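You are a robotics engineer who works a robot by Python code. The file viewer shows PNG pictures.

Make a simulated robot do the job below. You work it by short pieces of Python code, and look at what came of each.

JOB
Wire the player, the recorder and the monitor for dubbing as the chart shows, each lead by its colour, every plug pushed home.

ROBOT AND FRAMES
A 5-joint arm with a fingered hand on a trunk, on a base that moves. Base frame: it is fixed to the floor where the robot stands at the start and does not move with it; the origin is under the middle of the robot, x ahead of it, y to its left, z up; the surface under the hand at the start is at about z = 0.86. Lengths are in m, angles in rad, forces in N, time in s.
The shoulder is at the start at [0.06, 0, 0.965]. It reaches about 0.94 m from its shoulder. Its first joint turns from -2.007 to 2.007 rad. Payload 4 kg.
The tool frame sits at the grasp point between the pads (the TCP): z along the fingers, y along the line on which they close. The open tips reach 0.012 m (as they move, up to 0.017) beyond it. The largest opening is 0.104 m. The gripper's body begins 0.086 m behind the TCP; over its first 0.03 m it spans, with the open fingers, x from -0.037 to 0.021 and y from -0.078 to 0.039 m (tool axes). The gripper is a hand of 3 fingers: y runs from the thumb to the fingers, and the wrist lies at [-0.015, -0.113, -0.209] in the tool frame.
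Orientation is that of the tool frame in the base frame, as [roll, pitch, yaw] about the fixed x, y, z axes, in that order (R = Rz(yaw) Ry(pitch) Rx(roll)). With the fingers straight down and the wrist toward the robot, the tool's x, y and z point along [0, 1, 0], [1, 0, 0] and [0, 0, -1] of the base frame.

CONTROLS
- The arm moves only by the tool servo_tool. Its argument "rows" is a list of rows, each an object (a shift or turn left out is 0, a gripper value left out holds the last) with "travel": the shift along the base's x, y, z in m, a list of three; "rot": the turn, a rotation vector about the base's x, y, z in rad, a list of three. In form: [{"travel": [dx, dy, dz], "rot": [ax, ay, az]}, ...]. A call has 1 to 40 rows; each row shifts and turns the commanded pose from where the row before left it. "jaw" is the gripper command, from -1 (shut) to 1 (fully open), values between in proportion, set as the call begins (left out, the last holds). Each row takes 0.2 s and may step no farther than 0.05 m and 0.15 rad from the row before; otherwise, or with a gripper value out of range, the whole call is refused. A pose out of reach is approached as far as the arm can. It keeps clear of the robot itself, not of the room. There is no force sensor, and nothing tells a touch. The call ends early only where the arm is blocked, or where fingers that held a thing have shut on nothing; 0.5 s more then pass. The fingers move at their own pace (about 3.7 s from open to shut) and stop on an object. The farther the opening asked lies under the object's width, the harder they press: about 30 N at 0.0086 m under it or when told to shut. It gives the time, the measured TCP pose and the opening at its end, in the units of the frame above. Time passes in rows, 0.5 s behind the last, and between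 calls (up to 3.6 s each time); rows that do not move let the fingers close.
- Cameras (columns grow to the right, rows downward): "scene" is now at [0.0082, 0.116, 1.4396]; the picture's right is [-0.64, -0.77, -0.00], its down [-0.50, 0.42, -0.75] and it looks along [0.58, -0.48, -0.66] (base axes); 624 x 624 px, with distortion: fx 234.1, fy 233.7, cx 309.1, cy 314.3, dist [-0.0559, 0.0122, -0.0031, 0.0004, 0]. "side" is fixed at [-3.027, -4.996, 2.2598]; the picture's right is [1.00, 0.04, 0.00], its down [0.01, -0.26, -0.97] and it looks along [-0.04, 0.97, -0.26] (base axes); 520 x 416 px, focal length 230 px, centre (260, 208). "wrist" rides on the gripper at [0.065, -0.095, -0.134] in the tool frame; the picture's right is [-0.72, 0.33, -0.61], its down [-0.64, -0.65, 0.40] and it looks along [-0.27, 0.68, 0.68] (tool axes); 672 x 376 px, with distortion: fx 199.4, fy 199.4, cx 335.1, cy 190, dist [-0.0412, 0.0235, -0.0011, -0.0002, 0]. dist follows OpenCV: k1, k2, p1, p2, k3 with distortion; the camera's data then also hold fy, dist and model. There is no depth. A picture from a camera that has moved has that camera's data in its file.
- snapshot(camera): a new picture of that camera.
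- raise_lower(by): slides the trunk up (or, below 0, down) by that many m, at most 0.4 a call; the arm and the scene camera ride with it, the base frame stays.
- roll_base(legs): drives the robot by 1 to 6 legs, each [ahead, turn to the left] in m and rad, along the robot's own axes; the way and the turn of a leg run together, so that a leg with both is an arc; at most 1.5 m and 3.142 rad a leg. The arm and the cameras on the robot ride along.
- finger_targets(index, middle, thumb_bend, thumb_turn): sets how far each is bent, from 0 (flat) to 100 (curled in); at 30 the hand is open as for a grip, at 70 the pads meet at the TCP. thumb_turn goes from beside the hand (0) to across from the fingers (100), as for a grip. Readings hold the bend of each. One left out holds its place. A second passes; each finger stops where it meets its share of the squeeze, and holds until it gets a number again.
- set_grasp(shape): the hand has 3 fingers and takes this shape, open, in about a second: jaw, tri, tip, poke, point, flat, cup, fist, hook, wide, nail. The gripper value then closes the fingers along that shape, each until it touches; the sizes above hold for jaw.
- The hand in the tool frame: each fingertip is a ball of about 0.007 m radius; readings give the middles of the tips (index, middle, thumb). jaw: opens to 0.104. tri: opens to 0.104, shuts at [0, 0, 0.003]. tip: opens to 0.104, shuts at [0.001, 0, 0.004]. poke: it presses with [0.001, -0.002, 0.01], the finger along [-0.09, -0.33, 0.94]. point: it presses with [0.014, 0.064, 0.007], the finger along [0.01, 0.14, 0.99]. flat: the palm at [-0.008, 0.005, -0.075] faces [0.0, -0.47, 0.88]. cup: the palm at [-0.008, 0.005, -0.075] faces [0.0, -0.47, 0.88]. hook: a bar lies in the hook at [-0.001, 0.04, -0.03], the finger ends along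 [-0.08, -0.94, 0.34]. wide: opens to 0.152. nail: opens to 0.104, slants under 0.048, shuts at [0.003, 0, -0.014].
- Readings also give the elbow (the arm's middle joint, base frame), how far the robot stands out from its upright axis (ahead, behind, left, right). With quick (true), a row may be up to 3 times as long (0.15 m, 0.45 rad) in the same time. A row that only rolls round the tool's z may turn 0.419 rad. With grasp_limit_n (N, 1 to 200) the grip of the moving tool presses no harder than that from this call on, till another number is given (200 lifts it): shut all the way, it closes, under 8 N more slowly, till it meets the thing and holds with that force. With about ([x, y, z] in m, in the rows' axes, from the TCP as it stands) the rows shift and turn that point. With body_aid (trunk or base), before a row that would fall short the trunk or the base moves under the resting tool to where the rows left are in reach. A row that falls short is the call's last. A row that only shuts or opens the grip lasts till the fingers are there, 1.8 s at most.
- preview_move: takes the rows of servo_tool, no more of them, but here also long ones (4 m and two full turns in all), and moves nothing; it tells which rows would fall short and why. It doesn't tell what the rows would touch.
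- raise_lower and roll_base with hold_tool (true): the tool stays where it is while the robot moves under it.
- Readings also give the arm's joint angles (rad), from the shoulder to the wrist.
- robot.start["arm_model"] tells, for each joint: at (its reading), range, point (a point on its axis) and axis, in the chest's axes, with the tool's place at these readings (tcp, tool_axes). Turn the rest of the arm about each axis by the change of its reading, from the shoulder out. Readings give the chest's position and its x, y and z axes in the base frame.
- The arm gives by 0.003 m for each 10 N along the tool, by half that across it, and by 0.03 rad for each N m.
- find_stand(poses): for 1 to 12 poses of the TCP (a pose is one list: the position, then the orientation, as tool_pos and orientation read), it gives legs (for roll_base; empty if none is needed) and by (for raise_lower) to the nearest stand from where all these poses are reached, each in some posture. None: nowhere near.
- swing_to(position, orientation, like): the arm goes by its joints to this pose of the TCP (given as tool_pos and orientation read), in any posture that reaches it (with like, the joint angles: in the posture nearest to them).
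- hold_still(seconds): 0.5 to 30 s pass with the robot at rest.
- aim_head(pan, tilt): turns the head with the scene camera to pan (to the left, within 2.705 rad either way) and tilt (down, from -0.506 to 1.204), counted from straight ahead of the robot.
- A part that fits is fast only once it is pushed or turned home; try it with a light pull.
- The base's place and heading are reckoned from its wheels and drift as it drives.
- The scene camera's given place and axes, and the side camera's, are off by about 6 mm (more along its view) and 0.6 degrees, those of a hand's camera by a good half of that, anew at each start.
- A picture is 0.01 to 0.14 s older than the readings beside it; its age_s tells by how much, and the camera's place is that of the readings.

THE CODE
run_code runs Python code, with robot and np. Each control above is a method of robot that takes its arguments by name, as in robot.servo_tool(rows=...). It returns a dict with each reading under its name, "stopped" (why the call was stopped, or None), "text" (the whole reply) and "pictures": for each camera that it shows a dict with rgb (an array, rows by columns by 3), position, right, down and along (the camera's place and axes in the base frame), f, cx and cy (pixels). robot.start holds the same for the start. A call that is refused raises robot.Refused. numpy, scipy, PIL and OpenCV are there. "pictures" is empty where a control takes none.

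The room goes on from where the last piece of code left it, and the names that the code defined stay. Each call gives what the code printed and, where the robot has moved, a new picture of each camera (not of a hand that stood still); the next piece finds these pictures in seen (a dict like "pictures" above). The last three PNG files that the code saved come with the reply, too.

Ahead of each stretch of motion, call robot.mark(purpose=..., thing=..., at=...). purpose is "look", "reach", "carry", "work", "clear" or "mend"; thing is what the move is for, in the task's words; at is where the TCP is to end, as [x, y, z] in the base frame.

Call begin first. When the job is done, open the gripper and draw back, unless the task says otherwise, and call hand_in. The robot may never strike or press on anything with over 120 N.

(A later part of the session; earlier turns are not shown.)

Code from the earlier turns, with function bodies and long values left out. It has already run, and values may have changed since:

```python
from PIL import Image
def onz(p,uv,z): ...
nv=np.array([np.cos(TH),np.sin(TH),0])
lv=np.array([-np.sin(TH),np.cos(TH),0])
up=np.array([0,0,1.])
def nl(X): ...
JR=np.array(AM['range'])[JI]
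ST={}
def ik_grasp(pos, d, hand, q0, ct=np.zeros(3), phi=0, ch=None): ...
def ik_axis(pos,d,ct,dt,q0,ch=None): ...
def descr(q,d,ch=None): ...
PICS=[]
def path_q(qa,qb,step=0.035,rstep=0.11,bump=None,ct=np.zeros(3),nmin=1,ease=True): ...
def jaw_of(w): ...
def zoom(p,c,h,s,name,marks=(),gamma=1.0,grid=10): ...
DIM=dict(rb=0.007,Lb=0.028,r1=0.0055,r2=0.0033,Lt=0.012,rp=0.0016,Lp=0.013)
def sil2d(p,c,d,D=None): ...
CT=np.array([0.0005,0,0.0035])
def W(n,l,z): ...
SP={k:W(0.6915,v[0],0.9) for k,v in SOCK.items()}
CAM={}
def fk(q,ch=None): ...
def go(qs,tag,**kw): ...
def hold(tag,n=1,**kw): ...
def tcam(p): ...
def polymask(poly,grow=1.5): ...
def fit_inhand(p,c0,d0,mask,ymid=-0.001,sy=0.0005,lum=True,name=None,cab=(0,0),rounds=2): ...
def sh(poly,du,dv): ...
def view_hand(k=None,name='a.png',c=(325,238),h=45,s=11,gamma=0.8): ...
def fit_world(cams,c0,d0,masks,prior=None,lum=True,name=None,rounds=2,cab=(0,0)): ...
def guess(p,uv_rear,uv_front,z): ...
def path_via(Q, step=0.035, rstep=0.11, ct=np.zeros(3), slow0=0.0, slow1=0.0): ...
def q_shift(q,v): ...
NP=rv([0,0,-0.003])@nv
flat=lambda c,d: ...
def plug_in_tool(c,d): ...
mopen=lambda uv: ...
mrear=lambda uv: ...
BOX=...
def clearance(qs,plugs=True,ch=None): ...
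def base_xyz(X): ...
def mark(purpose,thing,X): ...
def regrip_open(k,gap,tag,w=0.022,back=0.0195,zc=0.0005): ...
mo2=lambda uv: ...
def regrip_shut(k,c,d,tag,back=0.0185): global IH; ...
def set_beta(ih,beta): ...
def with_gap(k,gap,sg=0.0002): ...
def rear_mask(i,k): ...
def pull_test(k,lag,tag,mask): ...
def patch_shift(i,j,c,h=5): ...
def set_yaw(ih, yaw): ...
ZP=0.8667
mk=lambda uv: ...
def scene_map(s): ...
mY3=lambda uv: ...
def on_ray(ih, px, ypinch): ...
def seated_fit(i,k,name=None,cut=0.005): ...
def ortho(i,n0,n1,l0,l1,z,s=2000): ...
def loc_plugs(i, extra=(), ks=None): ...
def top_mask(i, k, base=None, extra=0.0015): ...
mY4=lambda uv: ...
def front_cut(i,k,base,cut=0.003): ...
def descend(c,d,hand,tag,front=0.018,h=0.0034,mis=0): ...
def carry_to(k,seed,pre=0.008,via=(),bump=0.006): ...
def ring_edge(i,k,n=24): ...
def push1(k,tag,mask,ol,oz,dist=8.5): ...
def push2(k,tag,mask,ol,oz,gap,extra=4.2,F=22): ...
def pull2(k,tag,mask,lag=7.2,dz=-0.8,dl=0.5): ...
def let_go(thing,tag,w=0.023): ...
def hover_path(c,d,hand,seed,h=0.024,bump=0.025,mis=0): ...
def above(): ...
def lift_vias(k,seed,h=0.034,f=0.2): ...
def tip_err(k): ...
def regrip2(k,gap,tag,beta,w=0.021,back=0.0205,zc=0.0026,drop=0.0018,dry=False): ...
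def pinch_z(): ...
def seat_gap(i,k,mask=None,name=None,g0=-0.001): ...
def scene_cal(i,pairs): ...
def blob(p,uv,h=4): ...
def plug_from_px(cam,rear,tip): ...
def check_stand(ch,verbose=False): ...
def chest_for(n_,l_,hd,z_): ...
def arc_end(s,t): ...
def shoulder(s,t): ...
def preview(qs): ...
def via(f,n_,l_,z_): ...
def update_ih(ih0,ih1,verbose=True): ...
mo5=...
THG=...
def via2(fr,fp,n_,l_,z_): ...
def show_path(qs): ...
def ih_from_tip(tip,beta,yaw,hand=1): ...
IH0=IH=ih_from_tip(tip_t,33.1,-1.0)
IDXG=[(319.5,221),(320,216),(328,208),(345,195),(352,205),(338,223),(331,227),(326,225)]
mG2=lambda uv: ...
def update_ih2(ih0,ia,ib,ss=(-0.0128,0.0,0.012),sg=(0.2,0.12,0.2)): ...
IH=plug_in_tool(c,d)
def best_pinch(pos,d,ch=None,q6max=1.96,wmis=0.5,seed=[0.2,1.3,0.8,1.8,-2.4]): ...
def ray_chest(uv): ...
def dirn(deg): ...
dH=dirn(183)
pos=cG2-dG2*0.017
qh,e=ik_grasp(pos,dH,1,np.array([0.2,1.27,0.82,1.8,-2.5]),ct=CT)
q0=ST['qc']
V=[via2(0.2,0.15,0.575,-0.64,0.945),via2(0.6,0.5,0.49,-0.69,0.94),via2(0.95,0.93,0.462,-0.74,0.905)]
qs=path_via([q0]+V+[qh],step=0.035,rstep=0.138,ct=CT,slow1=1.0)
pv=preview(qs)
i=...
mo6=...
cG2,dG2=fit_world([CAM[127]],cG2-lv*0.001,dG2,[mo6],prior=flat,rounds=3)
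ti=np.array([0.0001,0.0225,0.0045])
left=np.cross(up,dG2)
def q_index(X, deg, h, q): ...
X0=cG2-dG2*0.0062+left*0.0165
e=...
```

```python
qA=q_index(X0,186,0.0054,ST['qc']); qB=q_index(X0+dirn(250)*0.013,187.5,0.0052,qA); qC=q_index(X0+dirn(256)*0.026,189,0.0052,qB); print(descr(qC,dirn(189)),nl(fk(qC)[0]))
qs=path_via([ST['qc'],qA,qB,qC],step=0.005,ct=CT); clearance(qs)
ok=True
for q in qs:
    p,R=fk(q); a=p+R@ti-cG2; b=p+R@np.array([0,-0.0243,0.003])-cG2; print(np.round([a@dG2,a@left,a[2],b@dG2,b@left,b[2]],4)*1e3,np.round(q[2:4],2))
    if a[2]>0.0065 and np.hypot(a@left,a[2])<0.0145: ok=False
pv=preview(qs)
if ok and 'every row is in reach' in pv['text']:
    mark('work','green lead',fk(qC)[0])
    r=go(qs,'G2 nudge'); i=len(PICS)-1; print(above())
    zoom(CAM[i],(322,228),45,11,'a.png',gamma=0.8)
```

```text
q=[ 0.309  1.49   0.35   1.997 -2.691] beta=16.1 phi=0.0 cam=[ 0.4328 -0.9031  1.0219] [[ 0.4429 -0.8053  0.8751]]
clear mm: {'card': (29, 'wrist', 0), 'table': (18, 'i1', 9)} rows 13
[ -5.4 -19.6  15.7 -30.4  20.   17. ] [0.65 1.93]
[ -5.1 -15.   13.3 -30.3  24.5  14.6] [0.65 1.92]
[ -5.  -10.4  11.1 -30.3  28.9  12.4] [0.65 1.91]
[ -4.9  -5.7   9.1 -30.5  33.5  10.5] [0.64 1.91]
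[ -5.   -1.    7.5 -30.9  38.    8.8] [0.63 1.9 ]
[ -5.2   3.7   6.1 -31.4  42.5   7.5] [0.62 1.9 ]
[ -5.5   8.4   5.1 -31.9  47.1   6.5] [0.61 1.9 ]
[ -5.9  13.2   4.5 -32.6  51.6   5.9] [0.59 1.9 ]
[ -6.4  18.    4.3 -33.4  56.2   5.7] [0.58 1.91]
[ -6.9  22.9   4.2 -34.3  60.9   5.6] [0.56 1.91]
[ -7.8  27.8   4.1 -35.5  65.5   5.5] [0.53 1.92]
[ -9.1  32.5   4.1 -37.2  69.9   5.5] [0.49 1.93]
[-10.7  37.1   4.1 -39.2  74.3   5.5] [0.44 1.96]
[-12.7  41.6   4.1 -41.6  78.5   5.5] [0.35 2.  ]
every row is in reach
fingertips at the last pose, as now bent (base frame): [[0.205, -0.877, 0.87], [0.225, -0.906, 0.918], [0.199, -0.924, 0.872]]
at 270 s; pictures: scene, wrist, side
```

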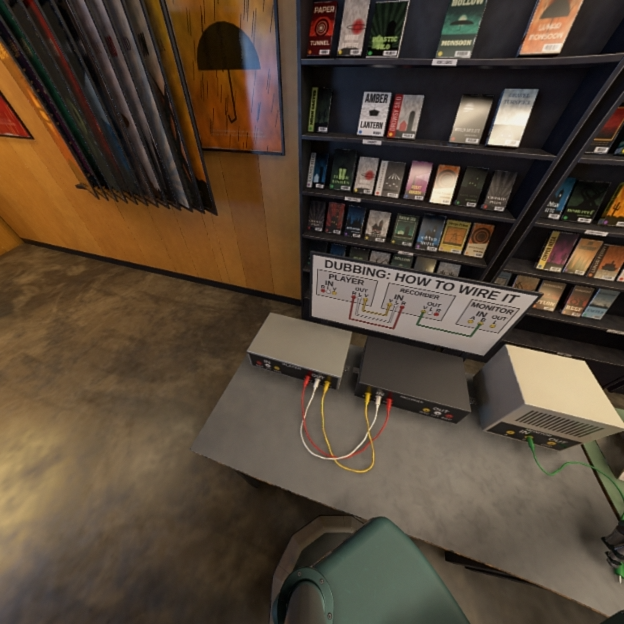

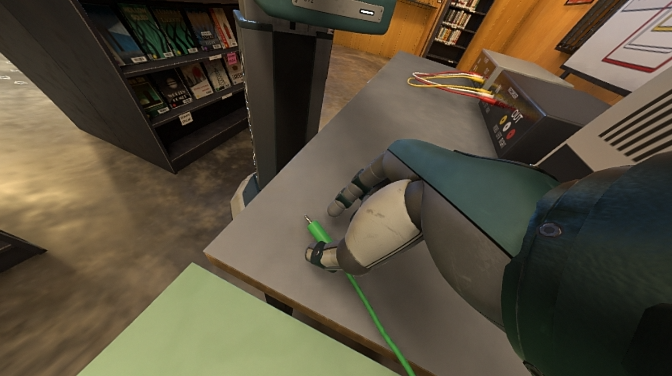

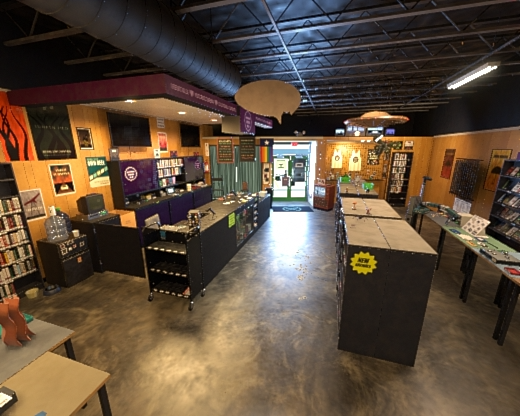

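```python
X0=cG2-dG2*0.0058-left*0.0168
qA=q_index(X0,184,0.0054,ST['qc']); qB=q_index(X0+dirn(250)*0.013,185.5,0.0052,qA); qC=q_index(X0+dirn(255)*0.026,187,0.0052,qB); print(descr(qC,dirn(187)),nl(fk(qC)[0]))
qs=path_via([ST['qc'],qA,qB,qC],step=0.005,ct=CT); clearance(qs)
ok=True
for q in qs:
    p,R=fk(q); a=p+R@ti-cG2; b=p+R@np.array([0,-0.0243,0.003])-cG2; print(np.round([a@dG2,a@left,a[2],b@dG2,b@left,b[2]],4)*1e3,np.round(q[2:4],2))
    if a[2]>0.0065 and np.hypot(a@left,a[2])<0.0145: ok=False
pv=preview(qs)
if ok and 'every row is in reach' in pv['text']:
    mark('work','green lead',fk(qC)[0])
    r=go(qs,'G2 nudge'); i=len(PICS)-1; print(above())
    zoom(CAM[i],(322,228),45,11,'a.png',gamma=0.8)
```

```text
q=[ 0.254  1.388  0.573  1.91  -2.572] beta=20.9 phi=0.0 cam=[ 0.4563 -0.8716  1.0234] [[ 0.4575 -0.7758  0.875 ]]
clear mm: {'card': (29, 'wrist', 0), 'table': (17, 'i1', 3)} rows 8
[ -5.4 -19.6  15.7 -30.4  20.   17. ] [0.65 1.93]
[ -5.4 -19.    9.3 -30.6  20.4  10.6] [0.65 1.92]
[ -5.6 -17.6   5.  -31.1  21.6   6.3] [0.66 1.9 ]
[ -5.9 -15.4   4.3 -31.8  23.6   5.6] [0.66 1.89]
[ -6.5 -10.5   4.2 -32.7  28.2   5.5] [0.66 1.89]
[ -7.4  -5.    4.1 -34.   33.5   5.5] [0.64 1.89]
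[ -8.6  -0.4   4.1 -35.5  37.8   5.5] [0.63 1.89]
[-10.1   4.1   4.1 -37.3  42.1   5.5] [0.6 1.9]
[-11.8   8.5   4.1 -39.4  46.3   5.5] [0.57 1.91]
every row is in reach
fingertips at the last pose, as now bent (base frame): [[0.227, -0.853, 0.87], [0.25, -0.882, 0.915], [0.221, -0.899, 0.872]]
[128 G2 nudge] t=272.1 stopped=None p=[ 0.227  -0.8759  0.8762] q=[ 0.257  1.391  0.567  1.915 -2.573] w=0.0288 bend=[56.0, 93.0, 58.0, 100.0] tips=[[0.0001, 0.0225, 0.0053], [-0.009, -0.0023, -0.047], [0.0002, -0.0243, 0.0032]] cp=[ 0.07   -0.2962  1.1399]
   located 128 25 lms ['oV', 'oL', 'oR'] med err 0.29 dev [ 0.23 -0.53  0.49 -0.82  0.26 -0.32]
   pose err mm (n,l,z) [-1.1  -0.11  0.16] mrad [-1.9  1.4 -1.3]
5.357971714949894
a.png origin 277 183 scale 11
at 272 s; pictures: scene, wrist, side, a.png
```

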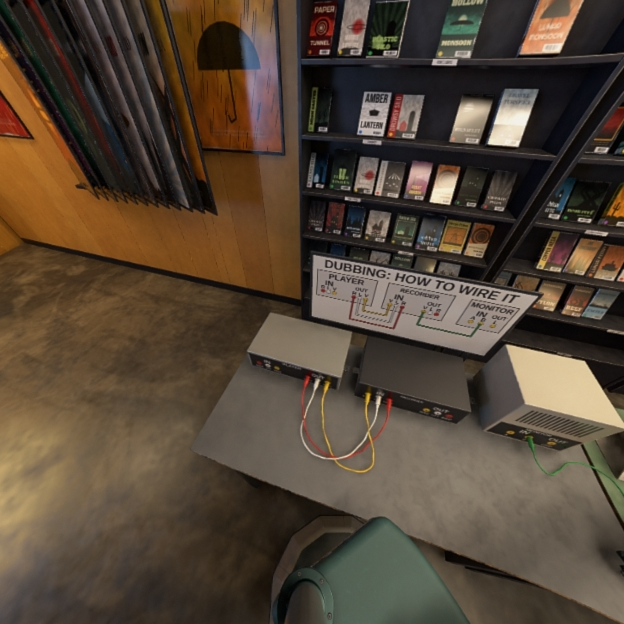

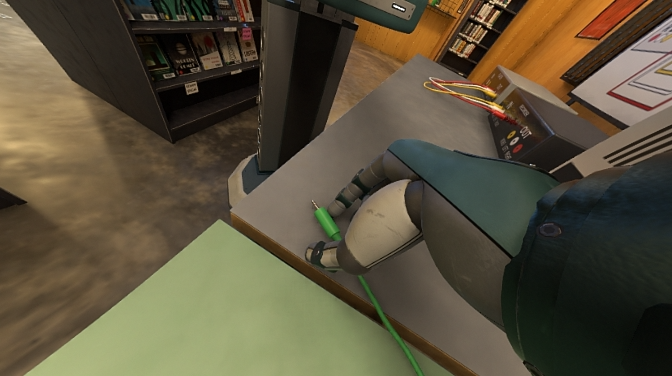

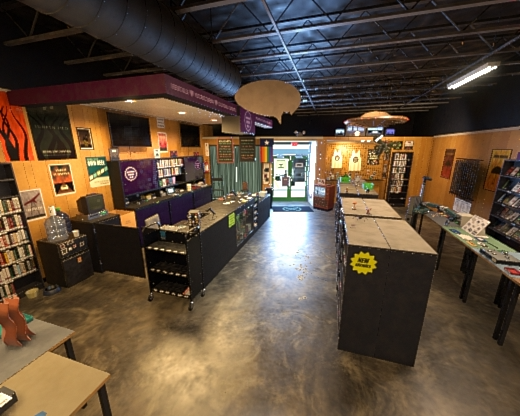

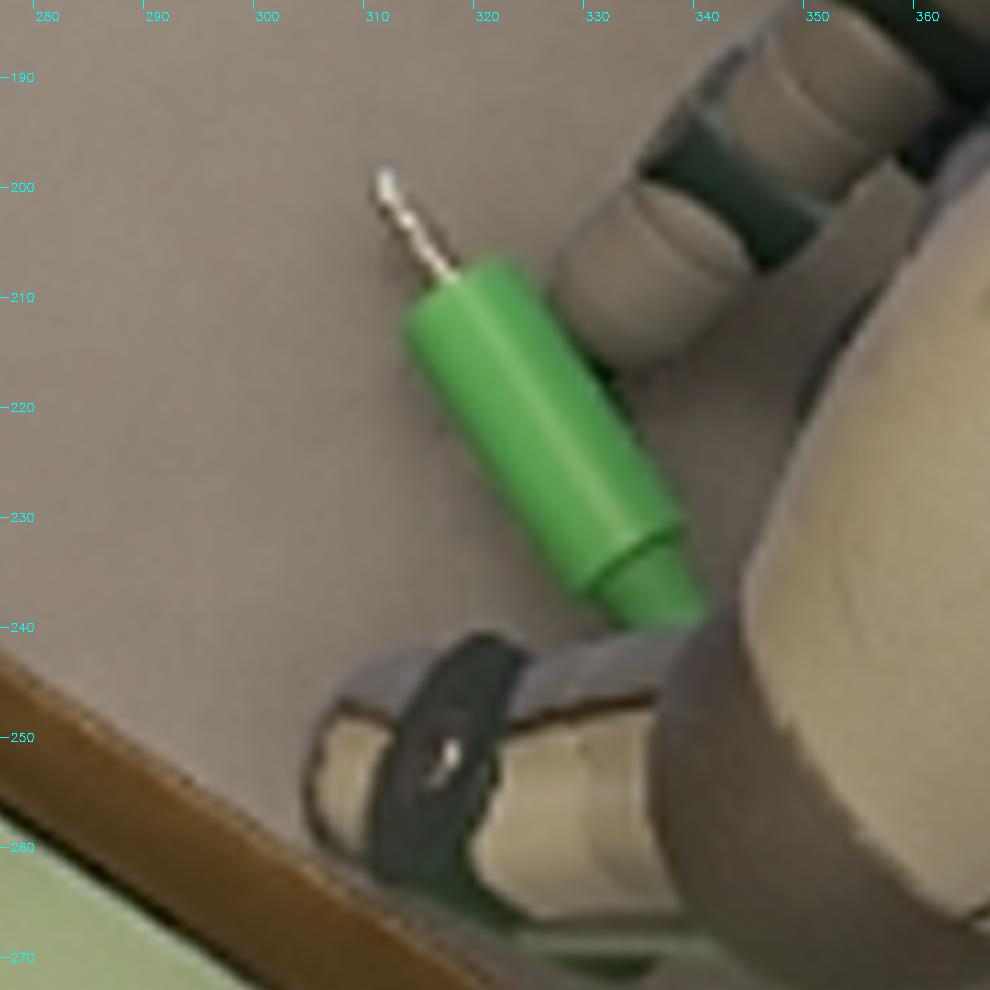

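```python
c_,d_=guess(CAM[128],(334.5,233),(318.5,209.5),ZP)
cG2,dG2=fit_world([CAM[128]],c_,d_,[mo6],prior=flat,rounds=3); left=np.cross(up,dG2)
a=ST['P']+ST['RR']@ti-cG2; b=ST['P']+ST['RR']@np.array([0,-0.0243,0.003])-cG2; print(np.round([a@dG2,a@left,a[2],b@dG2,b@left,b[2]],4)*1e3)
ims=[ortho(j,0.36,0.70,-0.90,-0.60,ZP-0.004,1800) for j in (126,127,128)]
Image.fromarray(np.hstack(ims)).save('a.png')
```

```text
plug front nl [ 0.4399 -0.7602  0.8667] tip [ 0.4287 -0.754   0.8667] yaw 151.6 pitch -0.0 sd 1.64
[ -7.5 -11.4   4.2 -35.2  26.3   5.7]
at 272 s; pictures: a.png
```

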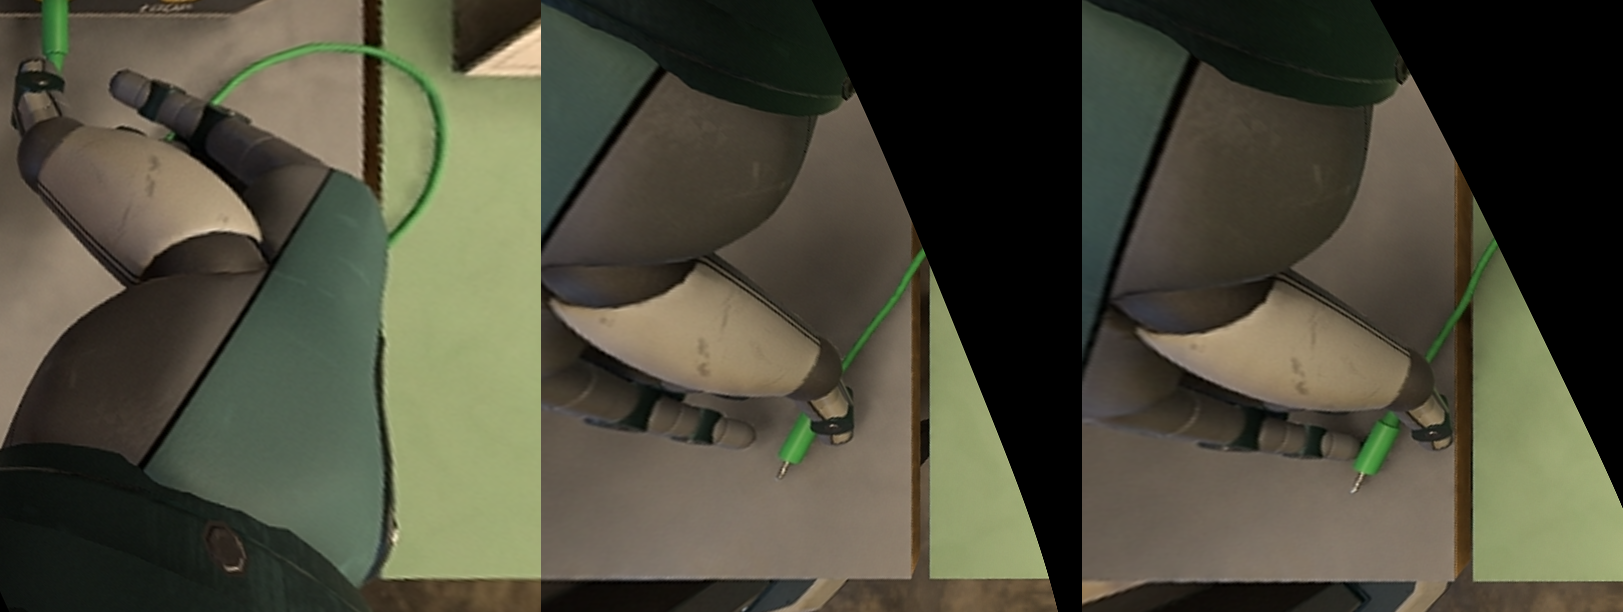

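```python
pos=cG2-dG2*0.016-left*0.003; pos[2]=ZP+0.0038
for deg in (181,182,183,184,185,186):
    qg,e=ik_grasp(pos,dirn(deg),1,ST['qc'],ct=CT+[0,-0.0008,0],phi=np.radians(1.0)); print(deg,'%.0e'%e,descr(qg,dirn(deg)))
    if e<1e-6 and qg[3]<1.965: break
qs=path_q(ST['qc'],qg,step=0.005,rstep=0.05,ct=CT); clearance(qs)
mark('reach','green lead',fk(qg)[0])
r=go(qs,'G2 centre'); i=len(PICS)-1; print(above())
zoom(CAM[i],(322,228),45,11,'a.png',marks=sil2d(CAM[i],cG2,dG2)[0],gamma=0.8);
```

```text
181 7e-11 q=[ 0.236  1.436  0.511  1.968 -2.401] beta=28.1 phi=1.0 cam=[ 0.4648 -0.8566  1.0238]
182 2e-10 q=[ 0.237  1.406  0.565  1.934 -2.427] beta=26.9 phi=1.0 cam=[ 0.4631 -0.8565  1.0239]
clear mm: {'card': (41, 'wrist', 4), 'table': (15, 'i1', 4)} rows 4
[129 G2 centre] t=273.5 stopped=None p=[ 0.23   -0.8642  0.8731] q=[ 0.239  1.414  0.55   1.941 -2.431] w=0.0288 bend=[56.0, 93.0, 58.0, 100.0] tips=[[0.0001, 0.0225, 0.0053], [-0.009, -0.0023, -0.047], [0.0002, -0.0243, 0.0032]] cp=[ 0.0699 -0.2961  1.1399]
   located 129 31 lms ['oV', 'oL', 'oR'] med err 0.48 dev [ 0.76 -1.13  0.03 -1.29  1.1  -1.89]
   pose err mm (n,l,z) [ 0.03  0.75 -0.4 ] mrad [-2.2 -3.7  0.6]
3.3774348829378464
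a.png origin 277 183 scale 11
at 273 s; pictures: scene, wrist, side, a.png
```

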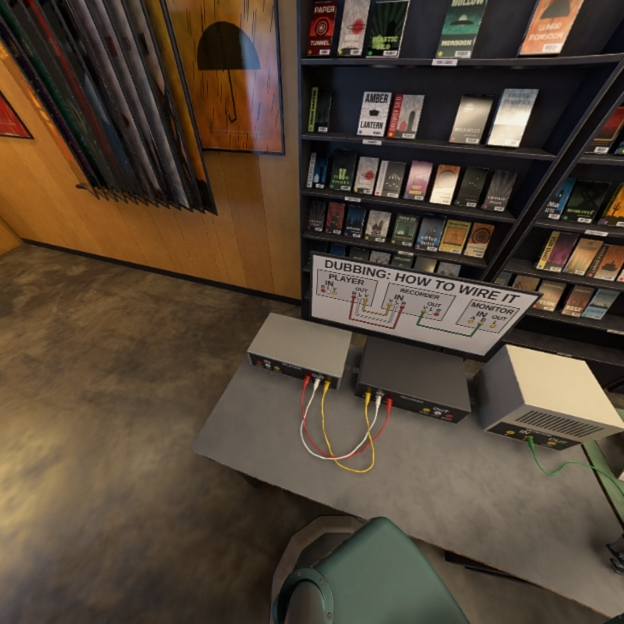

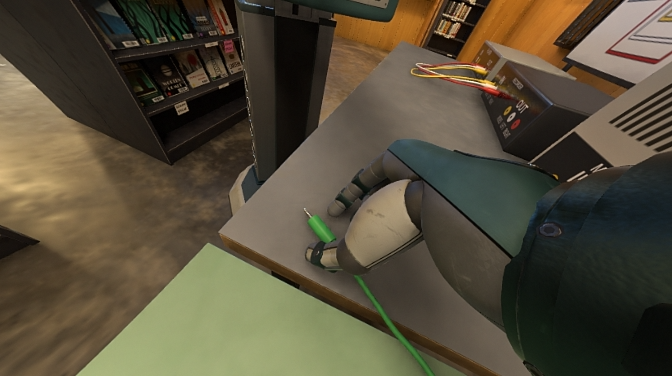

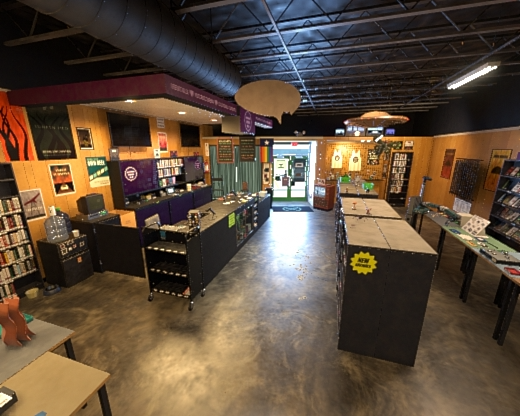

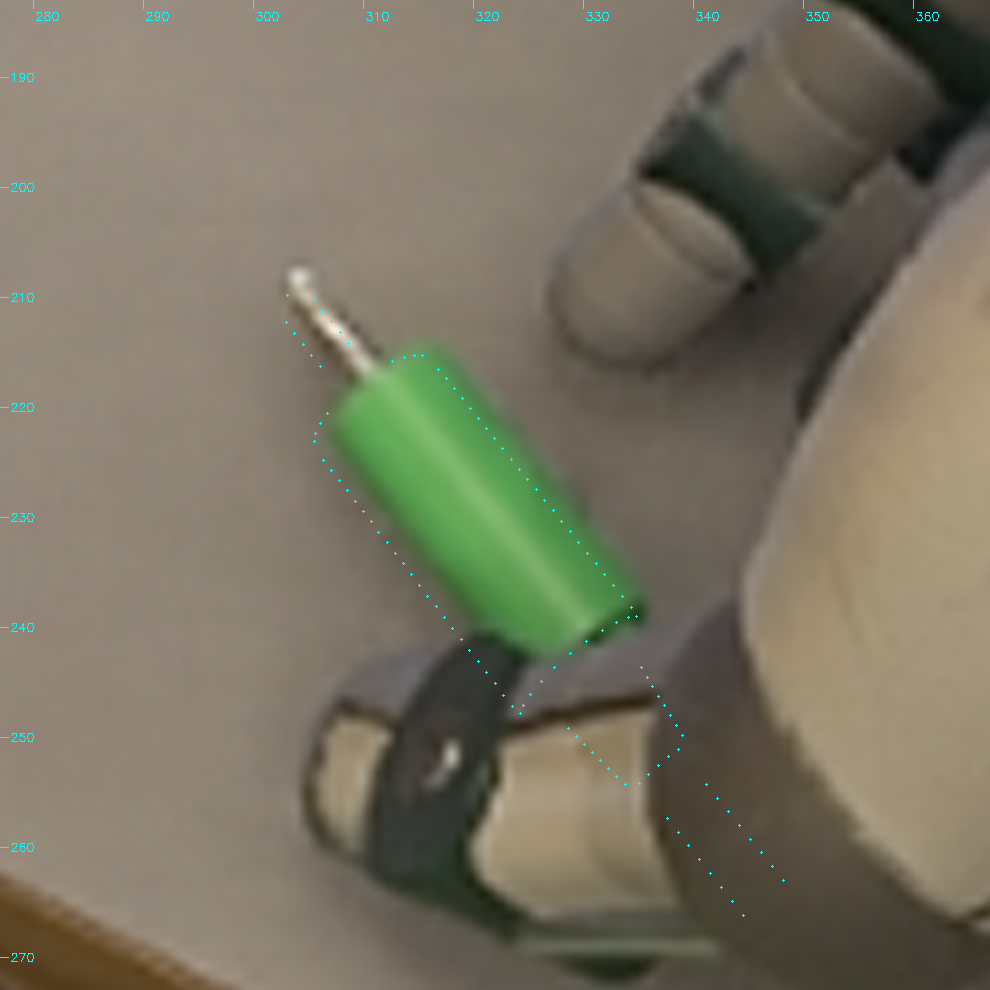

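```python
import inspect
names=[k for k,v in globals().items() if callable(v) and getattr(v,'__module__',None) in ('__main__',None,'builtins') and not k.startswith('_')]
from PIL import Image
print(PICS[129].keys())
Image.fromarray(PICS[129]['w']['rgb']).resize((1344,752),Image.LANCZOS).save('w.png')
view_hand(None,'a.png',c=(325,238),h=70,s=7)
print(ST['tips'],ST['w'],ST['q'],ST['qc'])
print(cG2,dG2,nl(cG2))
print(IH,CT)
```

```text
dict_keys(['tag', 'w', 's', 'p', 'R', 'q', 'tips', 'base', 'cp', 'cR', 'width', 'stand'])
a.png origin 255 168 scale 7
[[ 0.0001  0.0225  0.0053]
 [-0.009  -0.0023 -0.047 ]
 [ 0.0002 -0.0243  0.0032]] 0.0288 [ 0.239  1.414  0.55   1.941 -2.431] [ 0.2364  1.3966  0.5829  1.9215 -2.4293]
[ 0.2282 -0.8481  0.8667] [-0.7242  0.6896 -0.    ] [[ 0.4399 -0.7602  0.8667]]
(array([ 0.0156, -0.0009,  0.0107]), array([ 0.8498, -0.0384,  0.5257])) [0.0005 0.     0.0035]
at 273 s; pictures: w.png, a.png
```

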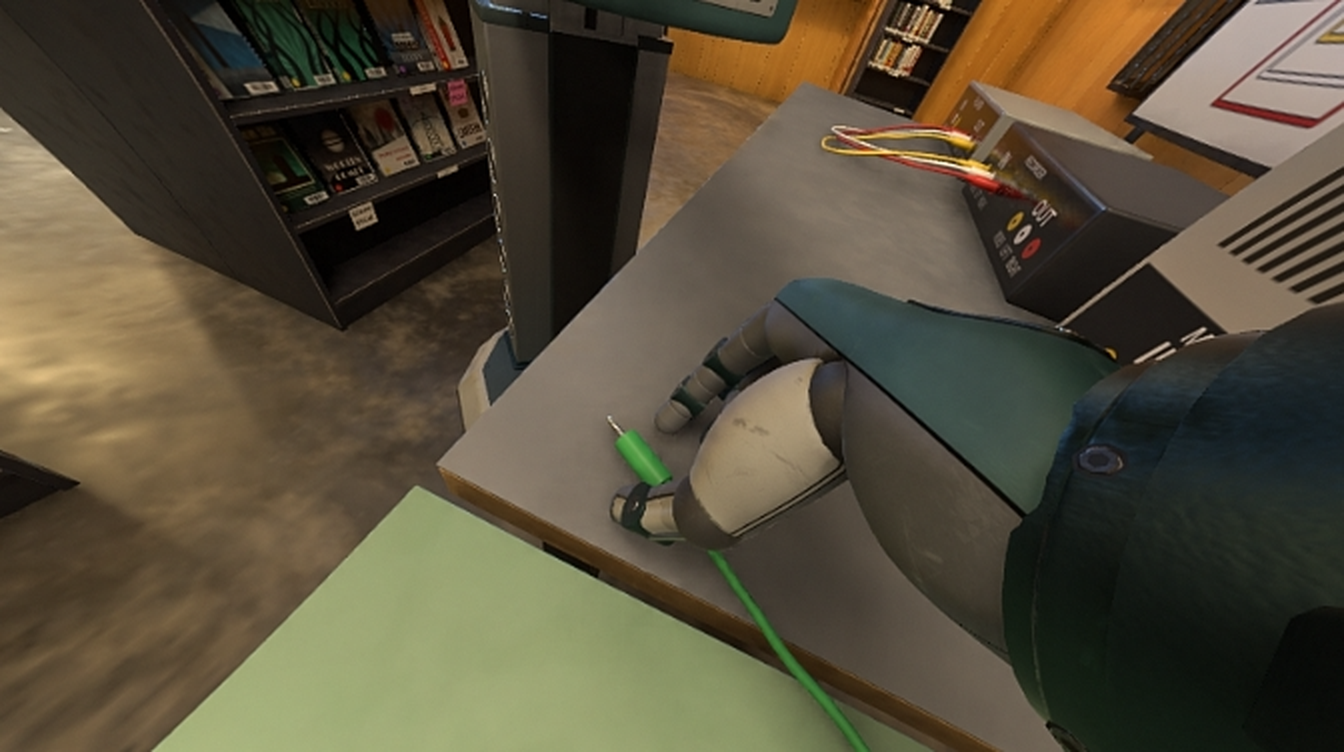

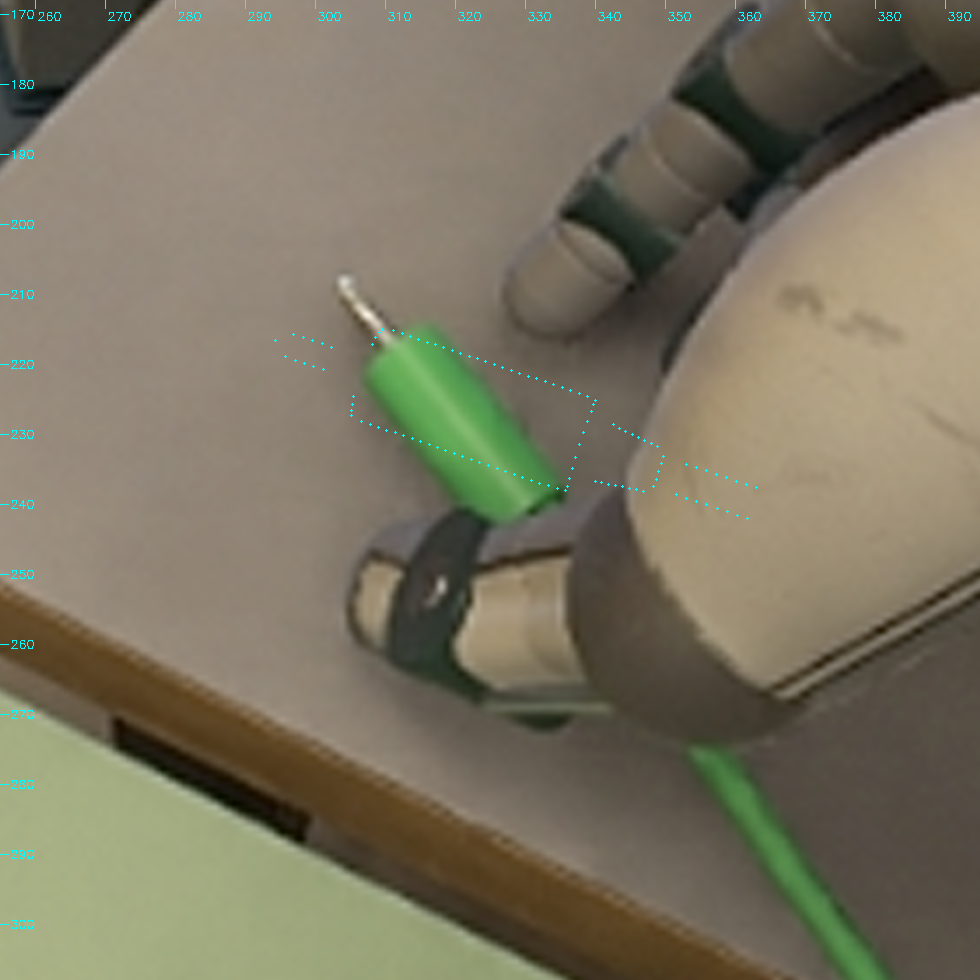

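```python
r=hold('G2 shut',1,jaw=-1,grasp_limit_n=8)
print(ST['tips'],above())
view_hand(None,'a.png',c=(325,238),h=55,s=9)
```

```text
[130 G2 shut] t=275.0 stopped=None p=[ 0.2302 -0.8644  0.8732] q=[ 0.239  1.414  0.548  1.941 -2.431] w=0.0066 bend=[68.0, 96.0, 66.0, 100.0] tips=[[0.0013, 0.0079, 0.0037], [-0.0089, -0.0026, -0.0519], [0.0004, -0.0122, 0.0036]] cp=[ 0.0699 -0.2961  1.1399]
   located 130 32 lms ['oV', 'oL', 'oR'] med err 0.38 dev [ 0.82 -1.17  0.09 -1.3   1.11 -1.88]
[[ 0.0013  0.0079  0.0037]
 [-0.0089 -0.0026 -0.0519]
 [ 0.0004 -0.0122  0.0036]] 3.454419576603751
a.png origin 270 183 scale 9
at 275 s; pictures: scene, wrist, side, a.png
```

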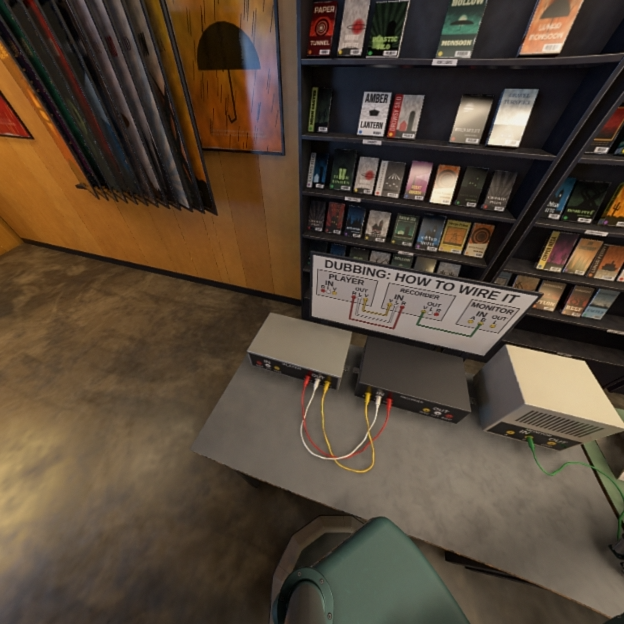

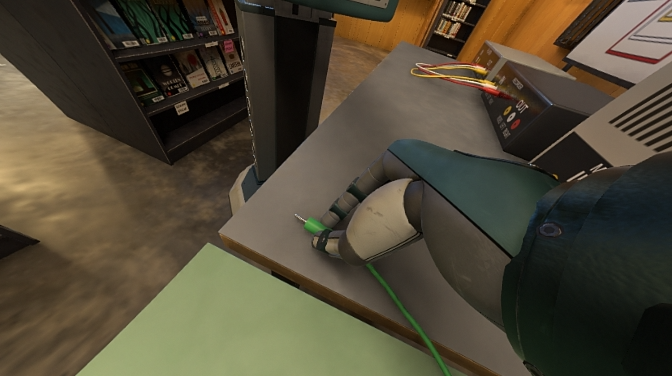

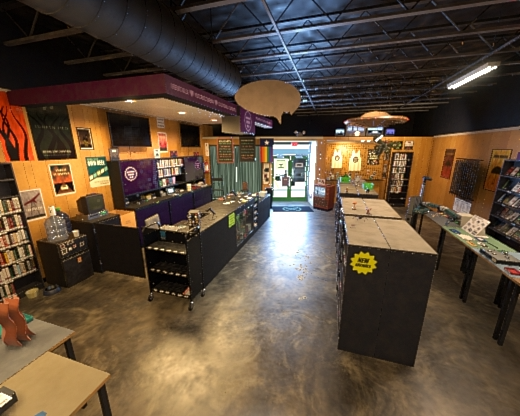

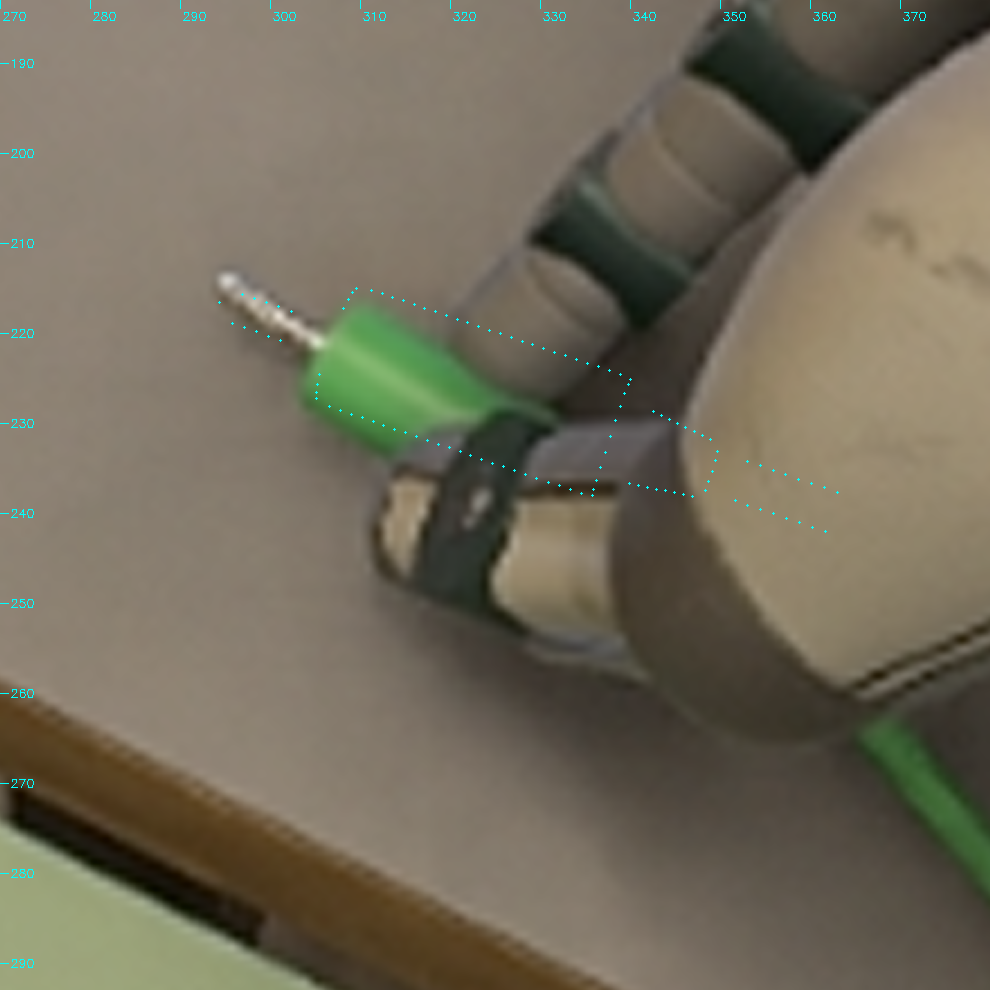

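```python
print(THG,IDXG)
i=130
c0,d0=guess(CAM[i],(333,237),(305.5,221),ZP)
c0=onz(CAM[i],[(305.5,221)],ZP)[0]
print(nl(c0),np.degrees(np.arctan2(d0@lv,d0@nv)))
mG3=lambda uv:polymask(sh(THG,-0.7,0))(uv)&polymask(sh(IDXG,-0.5,0.7),grow=0.5)(uv)
c,d=fit_world([CAM[i]],c0,d0,[mG3],prior=flat,rounds=3,name='f1.png')
ihA=plug_in_tool(c,d)
ihB=fit_inhand(PICS[i]['w'],ihA[0],ihA[1],mG3,ymid=-0.002,sy=0.00005,rounds=3,name='f2.png')
t=tcam(PICS[i]['w'])
zoom(t,(325,232),40,12,'a.png',marks=np.r_[sil2d(t,*ihA)[0],np.array(sh(THG,-0.7,0)),np.array(sh(IDXG,-0.5,0.7))],gamma=0.8)
```

```text
[(310, 247), (310.5, 237), (313, 233), (316, 230.5), (321, 229.5), (326, 227.3), (330, 228), (332, 230), (340, 229.5), (346, 228), (350, 208), (420, 185), (420, 280), (310, 280)] [(319.5, 221), (320, 216), (328, 208), (345, 195), (352, 205), (338, 223), (331, 227), (326, 225)]
[[ 0.4363 -0.7638  0.8667]] 174.65706577822365
plug front nl [ 0.4377 -0.7639  0.8667] tip [ 0.425  -0.763   0.8667] yaw 176.2 pitch 0.0 sd 1.89
plug in tool: pinch [-0.93 -1.27  6.68] front 17.8 beta 26.3 yaw 6.0 tips above axis 3.45
in hand: pinch pt mm [-0.15 -2.    5.39] front 17.5 d [0.9187 0.0695 0.3888] beta 22.9 yaw 4.0 tip mm [27.69  0.1  17.18] tip px [294.2238 214.4358] sd 1.88 sig [0.05 0.03 0.02 0.23 0.08]
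a.png origin 285 192 scale 12
at 275 s; pictures: f1.png, f2.png, a.png
```

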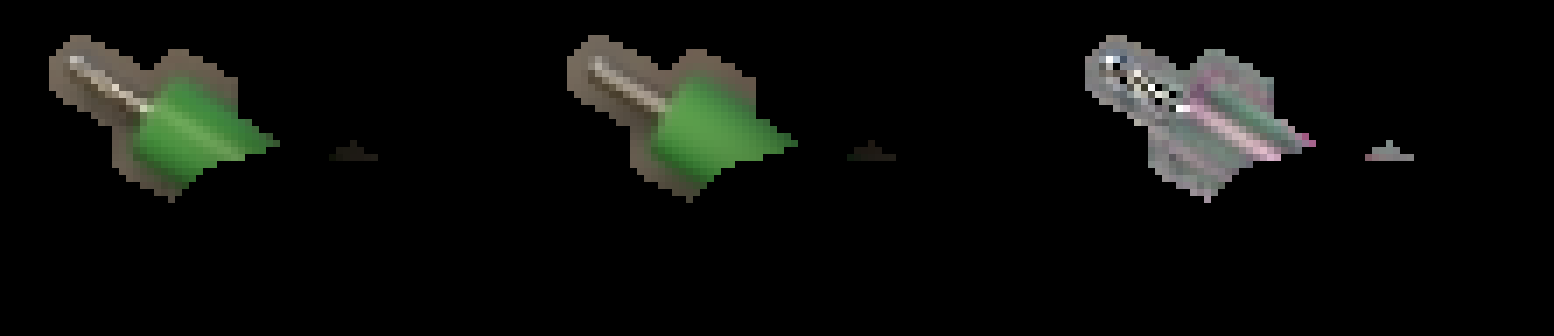

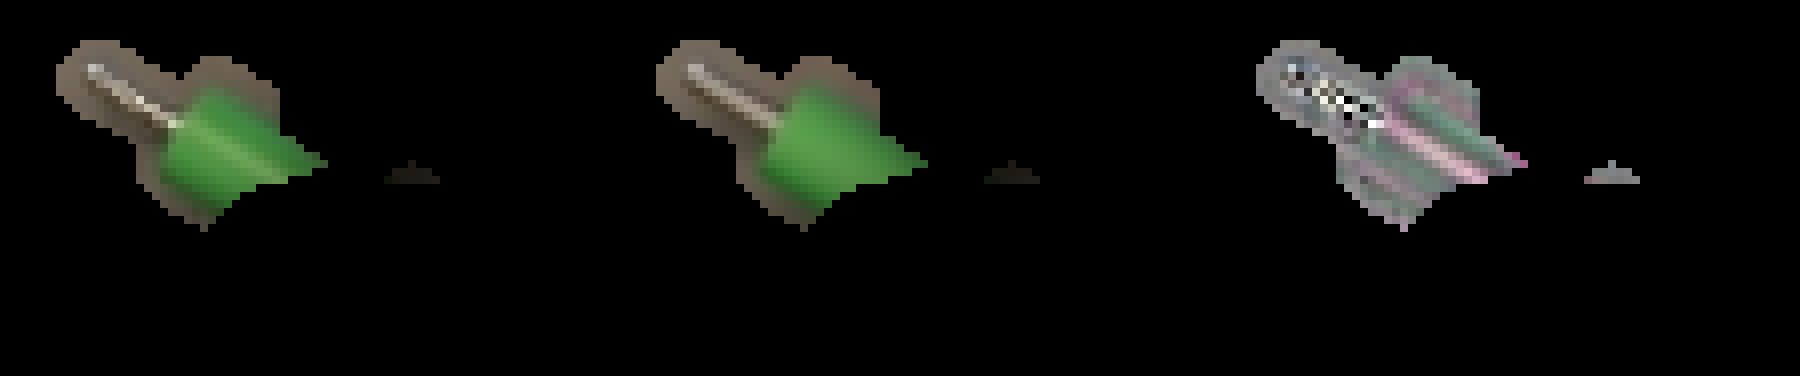

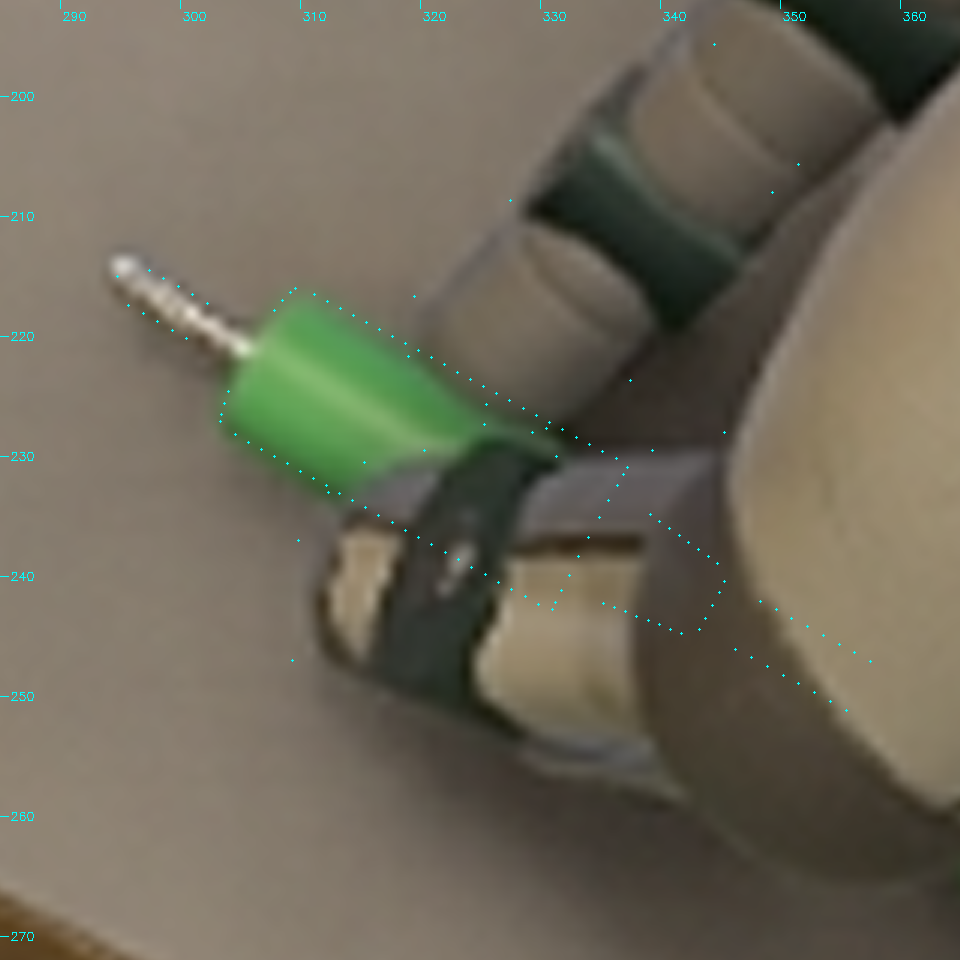

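```python
print('G1 IH0',IH0, IH0[0]+IH0[1]*((CT-IH0[0])@IH0[1]))
print({k:np.round(nl(v)[0],4) for k,v in SP.items()}); print(BOX)
IH0=ihA; IH=ihA; tip_t=IH[0]+IH[1]*DIM['Lp']
q0=ST['qc']; seed=np.array([-0.60,0.47,2.2,0.12,1.67])
qa,e=ik_axis(SP['oV']-NP*0.021,NP,tip_t,IH[1],seed); print(e,descr(qa,NP)); print(nl(fk(q0)[0]),nl(fk(qa)[0]))
print(JR)
ortho(130,0.35,0.8,-0.95,-0.2,0.863,s=1400)
```

```text
G1 IH0 (array([ 0.014 , -0.002 ,  0.0163]), array([ 0.8375, -0.0175,  0.5461])) [-0.0014 -0.0017  0.0063]
{'pIR': array([0.6916, 0.2327, 0.9009]), 'pIL': array([0.6916, 0.1989, 0.9009]), 'pIV': array([0.6915, 0.165 , 0.9009]), 'pR': array([0.6914, 0.0511, 0.9009]), 'pL': array([0.6913, 0.0173, 0.9009]), 'pV': array([ 0.6912, -0.0165,  0.9009]), 'rV': array([ 0.6911, -0.151 ,  0.9008]), 'rL': array([ 0.6911, -0.1849,  0.9008]), 'rR': array([ 0.6911, -0.2187,  0.9008]), 'oV': array([ 0.6909, -0.3323,  0.9008]), 'oL': array([ 0.6909, -0.3663,  0.9008]), 'oR': array([ 0.6908, -0.4001,  0.9008]), 'mA': array([ 0.6905, -0.5746,  0.9007]), 'mB': array([ 0.6904, -0.6242,  0.9007]), 'mO': array([ 0.6903, -0.6841,  0.9008])}
{'player': ((0.692, -0.056, 0.86), (0.89, 0.275, 0.947)), 'rec': ((0.691, -0.44, 0.86), (0.89, -0.112, 0.947)), 'mon': ((0.69, -0.735, 0.86), (0.92, -0.51, 1.05)), 'chart': ((0.885, -0.56, 0.9), (0.92, 0.15, 1.3)), 'card': ((0.655, -1.28, 0.86), (0.85, -0.85, 1.17))}
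5.253575352526241e-13 q=[-0.591  0.431  2.362 -0.085  1.603] beta=26.3 phi=33.9 cam=[ 0.6258 -0.3424  1.0814]
[[ 0.4576 -0.7636  0.8731]] [[ 0.6373 -0.337   0.9052]]
[[-1.9548  1.9548]
 [-0.3142  2.7053]
 [ 0.0349  2.5656]
 [-2.0071  2.0071]
 [-3.002   3.002 ]]
at 275 s; pictures: none, as the robot has not moved
```

```python
im=ortho(130,0.35,0.8,-0.95,-0.2,0.863,s=1400)
print(type(im))
V=[q_shift(q0,up*0.008),via2(0.10,0.12,0.468,-0.725,0.894),via2(0.32,0.36,0.495,-0.625,0.904),via2(0.56,0.62,0.535,-0.515,0.91),via2(0.80,0.86,0.585,-0.41,0.91)]
qs=carry_to('oV',seed,via=V,pre=0.009)
show_path(qs); preview(qs)
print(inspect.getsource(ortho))
```

```text
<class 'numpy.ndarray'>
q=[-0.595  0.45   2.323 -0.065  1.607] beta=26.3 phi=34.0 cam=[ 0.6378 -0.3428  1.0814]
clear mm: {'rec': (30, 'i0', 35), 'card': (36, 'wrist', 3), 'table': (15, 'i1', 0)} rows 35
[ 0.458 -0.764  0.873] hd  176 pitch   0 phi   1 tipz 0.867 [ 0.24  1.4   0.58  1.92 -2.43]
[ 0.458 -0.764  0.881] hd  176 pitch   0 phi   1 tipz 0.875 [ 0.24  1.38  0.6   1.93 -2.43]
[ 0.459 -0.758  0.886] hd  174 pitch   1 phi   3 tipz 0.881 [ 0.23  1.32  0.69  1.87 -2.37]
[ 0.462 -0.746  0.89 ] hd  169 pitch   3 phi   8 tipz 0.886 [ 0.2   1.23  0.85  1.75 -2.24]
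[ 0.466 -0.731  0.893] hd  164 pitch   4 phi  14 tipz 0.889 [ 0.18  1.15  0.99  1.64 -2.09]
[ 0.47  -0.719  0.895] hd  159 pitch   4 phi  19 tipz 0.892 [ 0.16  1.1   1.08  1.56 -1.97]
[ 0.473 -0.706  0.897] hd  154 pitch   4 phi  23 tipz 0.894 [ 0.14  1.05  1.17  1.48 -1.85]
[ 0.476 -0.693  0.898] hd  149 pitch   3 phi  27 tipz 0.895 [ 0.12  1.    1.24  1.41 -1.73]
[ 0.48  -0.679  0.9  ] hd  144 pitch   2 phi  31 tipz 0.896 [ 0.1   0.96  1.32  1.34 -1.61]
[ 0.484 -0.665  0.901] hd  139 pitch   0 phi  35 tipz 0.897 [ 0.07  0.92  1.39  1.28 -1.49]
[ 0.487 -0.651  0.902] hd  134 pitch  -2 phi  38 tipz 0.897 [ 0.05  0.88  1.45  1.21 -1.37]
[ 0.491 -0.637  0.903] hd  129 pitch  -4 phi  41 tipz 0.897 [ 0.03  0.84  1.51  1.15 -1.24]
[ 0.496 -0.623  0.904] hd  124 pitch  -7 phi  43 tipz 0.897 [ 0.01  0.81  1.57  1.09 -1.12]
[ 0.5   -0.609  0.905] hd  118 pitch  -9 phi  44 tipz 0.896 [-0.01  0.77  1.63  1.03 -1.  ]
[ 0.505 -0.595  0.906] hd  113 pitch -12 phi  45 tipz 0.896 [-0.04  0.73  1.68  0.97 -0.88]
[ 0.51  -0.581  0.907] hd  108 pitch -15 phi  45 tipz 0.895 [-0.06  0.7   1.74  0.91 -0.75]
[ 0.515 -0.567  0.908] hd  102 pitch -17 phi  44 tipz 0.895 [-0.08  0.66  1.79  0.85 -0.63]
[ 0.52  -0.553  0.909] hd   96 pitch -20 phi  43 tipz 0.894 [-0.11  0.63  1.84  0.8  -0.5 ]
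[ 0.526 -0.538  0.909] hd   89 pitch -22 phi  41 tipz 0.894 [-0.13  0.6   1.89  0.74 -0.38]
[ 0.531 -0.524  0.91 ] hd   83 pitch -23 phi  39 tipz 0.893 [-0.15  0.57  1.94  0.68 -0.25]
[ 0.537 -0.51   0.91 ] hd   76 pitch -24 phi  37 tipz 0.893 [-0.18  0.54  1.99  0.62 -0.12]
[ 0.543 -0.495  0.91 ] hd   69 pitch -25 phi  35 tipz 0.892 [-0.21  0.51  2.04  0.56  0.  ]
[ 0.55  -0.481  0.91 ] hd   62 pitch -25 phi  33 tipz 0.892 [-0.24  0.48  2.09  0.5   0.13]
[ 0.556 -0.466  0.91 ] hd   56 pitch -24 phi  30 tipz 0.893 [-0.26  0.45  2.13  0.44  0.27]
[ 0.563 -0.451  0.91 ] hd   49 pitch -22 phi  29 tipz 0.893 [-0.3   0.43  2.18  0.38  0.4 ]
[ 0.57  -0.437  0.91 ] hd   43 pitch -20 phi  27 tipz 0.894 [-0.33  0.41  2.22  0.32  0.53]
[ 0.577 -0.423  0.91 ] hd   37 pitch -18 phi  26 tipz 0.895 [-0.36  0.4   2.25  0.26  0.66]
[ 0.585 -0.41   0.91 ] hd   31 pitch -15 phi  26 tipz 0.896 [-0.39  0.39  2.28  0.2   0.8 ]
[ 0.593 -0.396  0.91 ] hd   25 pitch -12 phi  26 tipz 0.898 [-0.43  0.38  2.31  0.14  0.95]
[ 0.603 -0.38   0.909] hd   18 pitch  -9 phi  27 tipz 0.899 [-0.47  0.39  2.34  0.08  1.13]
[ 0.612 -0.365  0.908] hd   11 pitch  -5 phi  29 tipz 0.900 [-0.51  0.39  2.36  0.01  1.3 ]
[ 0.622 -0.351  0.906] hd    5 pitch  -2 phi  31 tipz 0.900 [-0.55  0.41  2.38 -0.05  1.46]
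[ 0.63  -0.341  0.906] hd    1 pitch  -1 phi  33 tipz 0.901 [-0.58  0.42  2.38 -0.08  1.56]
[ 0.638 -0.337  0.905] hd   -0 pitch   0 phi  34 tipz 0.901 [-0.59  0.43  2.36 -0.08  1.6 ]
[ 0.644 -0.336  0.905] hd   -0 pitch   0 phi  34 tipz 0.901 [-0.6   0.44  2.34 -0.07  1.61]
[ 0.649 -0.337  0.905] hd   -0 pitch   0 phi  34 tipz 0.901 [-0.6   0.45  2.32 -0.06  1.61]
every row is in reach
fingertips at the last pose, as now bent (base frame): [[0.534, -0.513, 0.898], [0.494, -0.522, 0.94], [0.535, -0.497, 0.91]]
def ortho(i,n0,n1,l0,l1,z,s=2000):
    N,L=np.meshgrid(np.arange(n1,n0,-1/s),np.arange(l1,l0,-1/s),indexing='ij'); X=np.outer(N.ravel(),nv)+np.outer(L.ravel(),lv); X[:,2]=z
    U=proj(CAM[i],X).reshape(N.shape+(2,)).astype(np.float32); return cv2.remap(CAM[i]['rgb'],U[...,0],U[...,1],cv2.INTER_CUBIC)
at 275 s; pictures: scene, wrist, side
```

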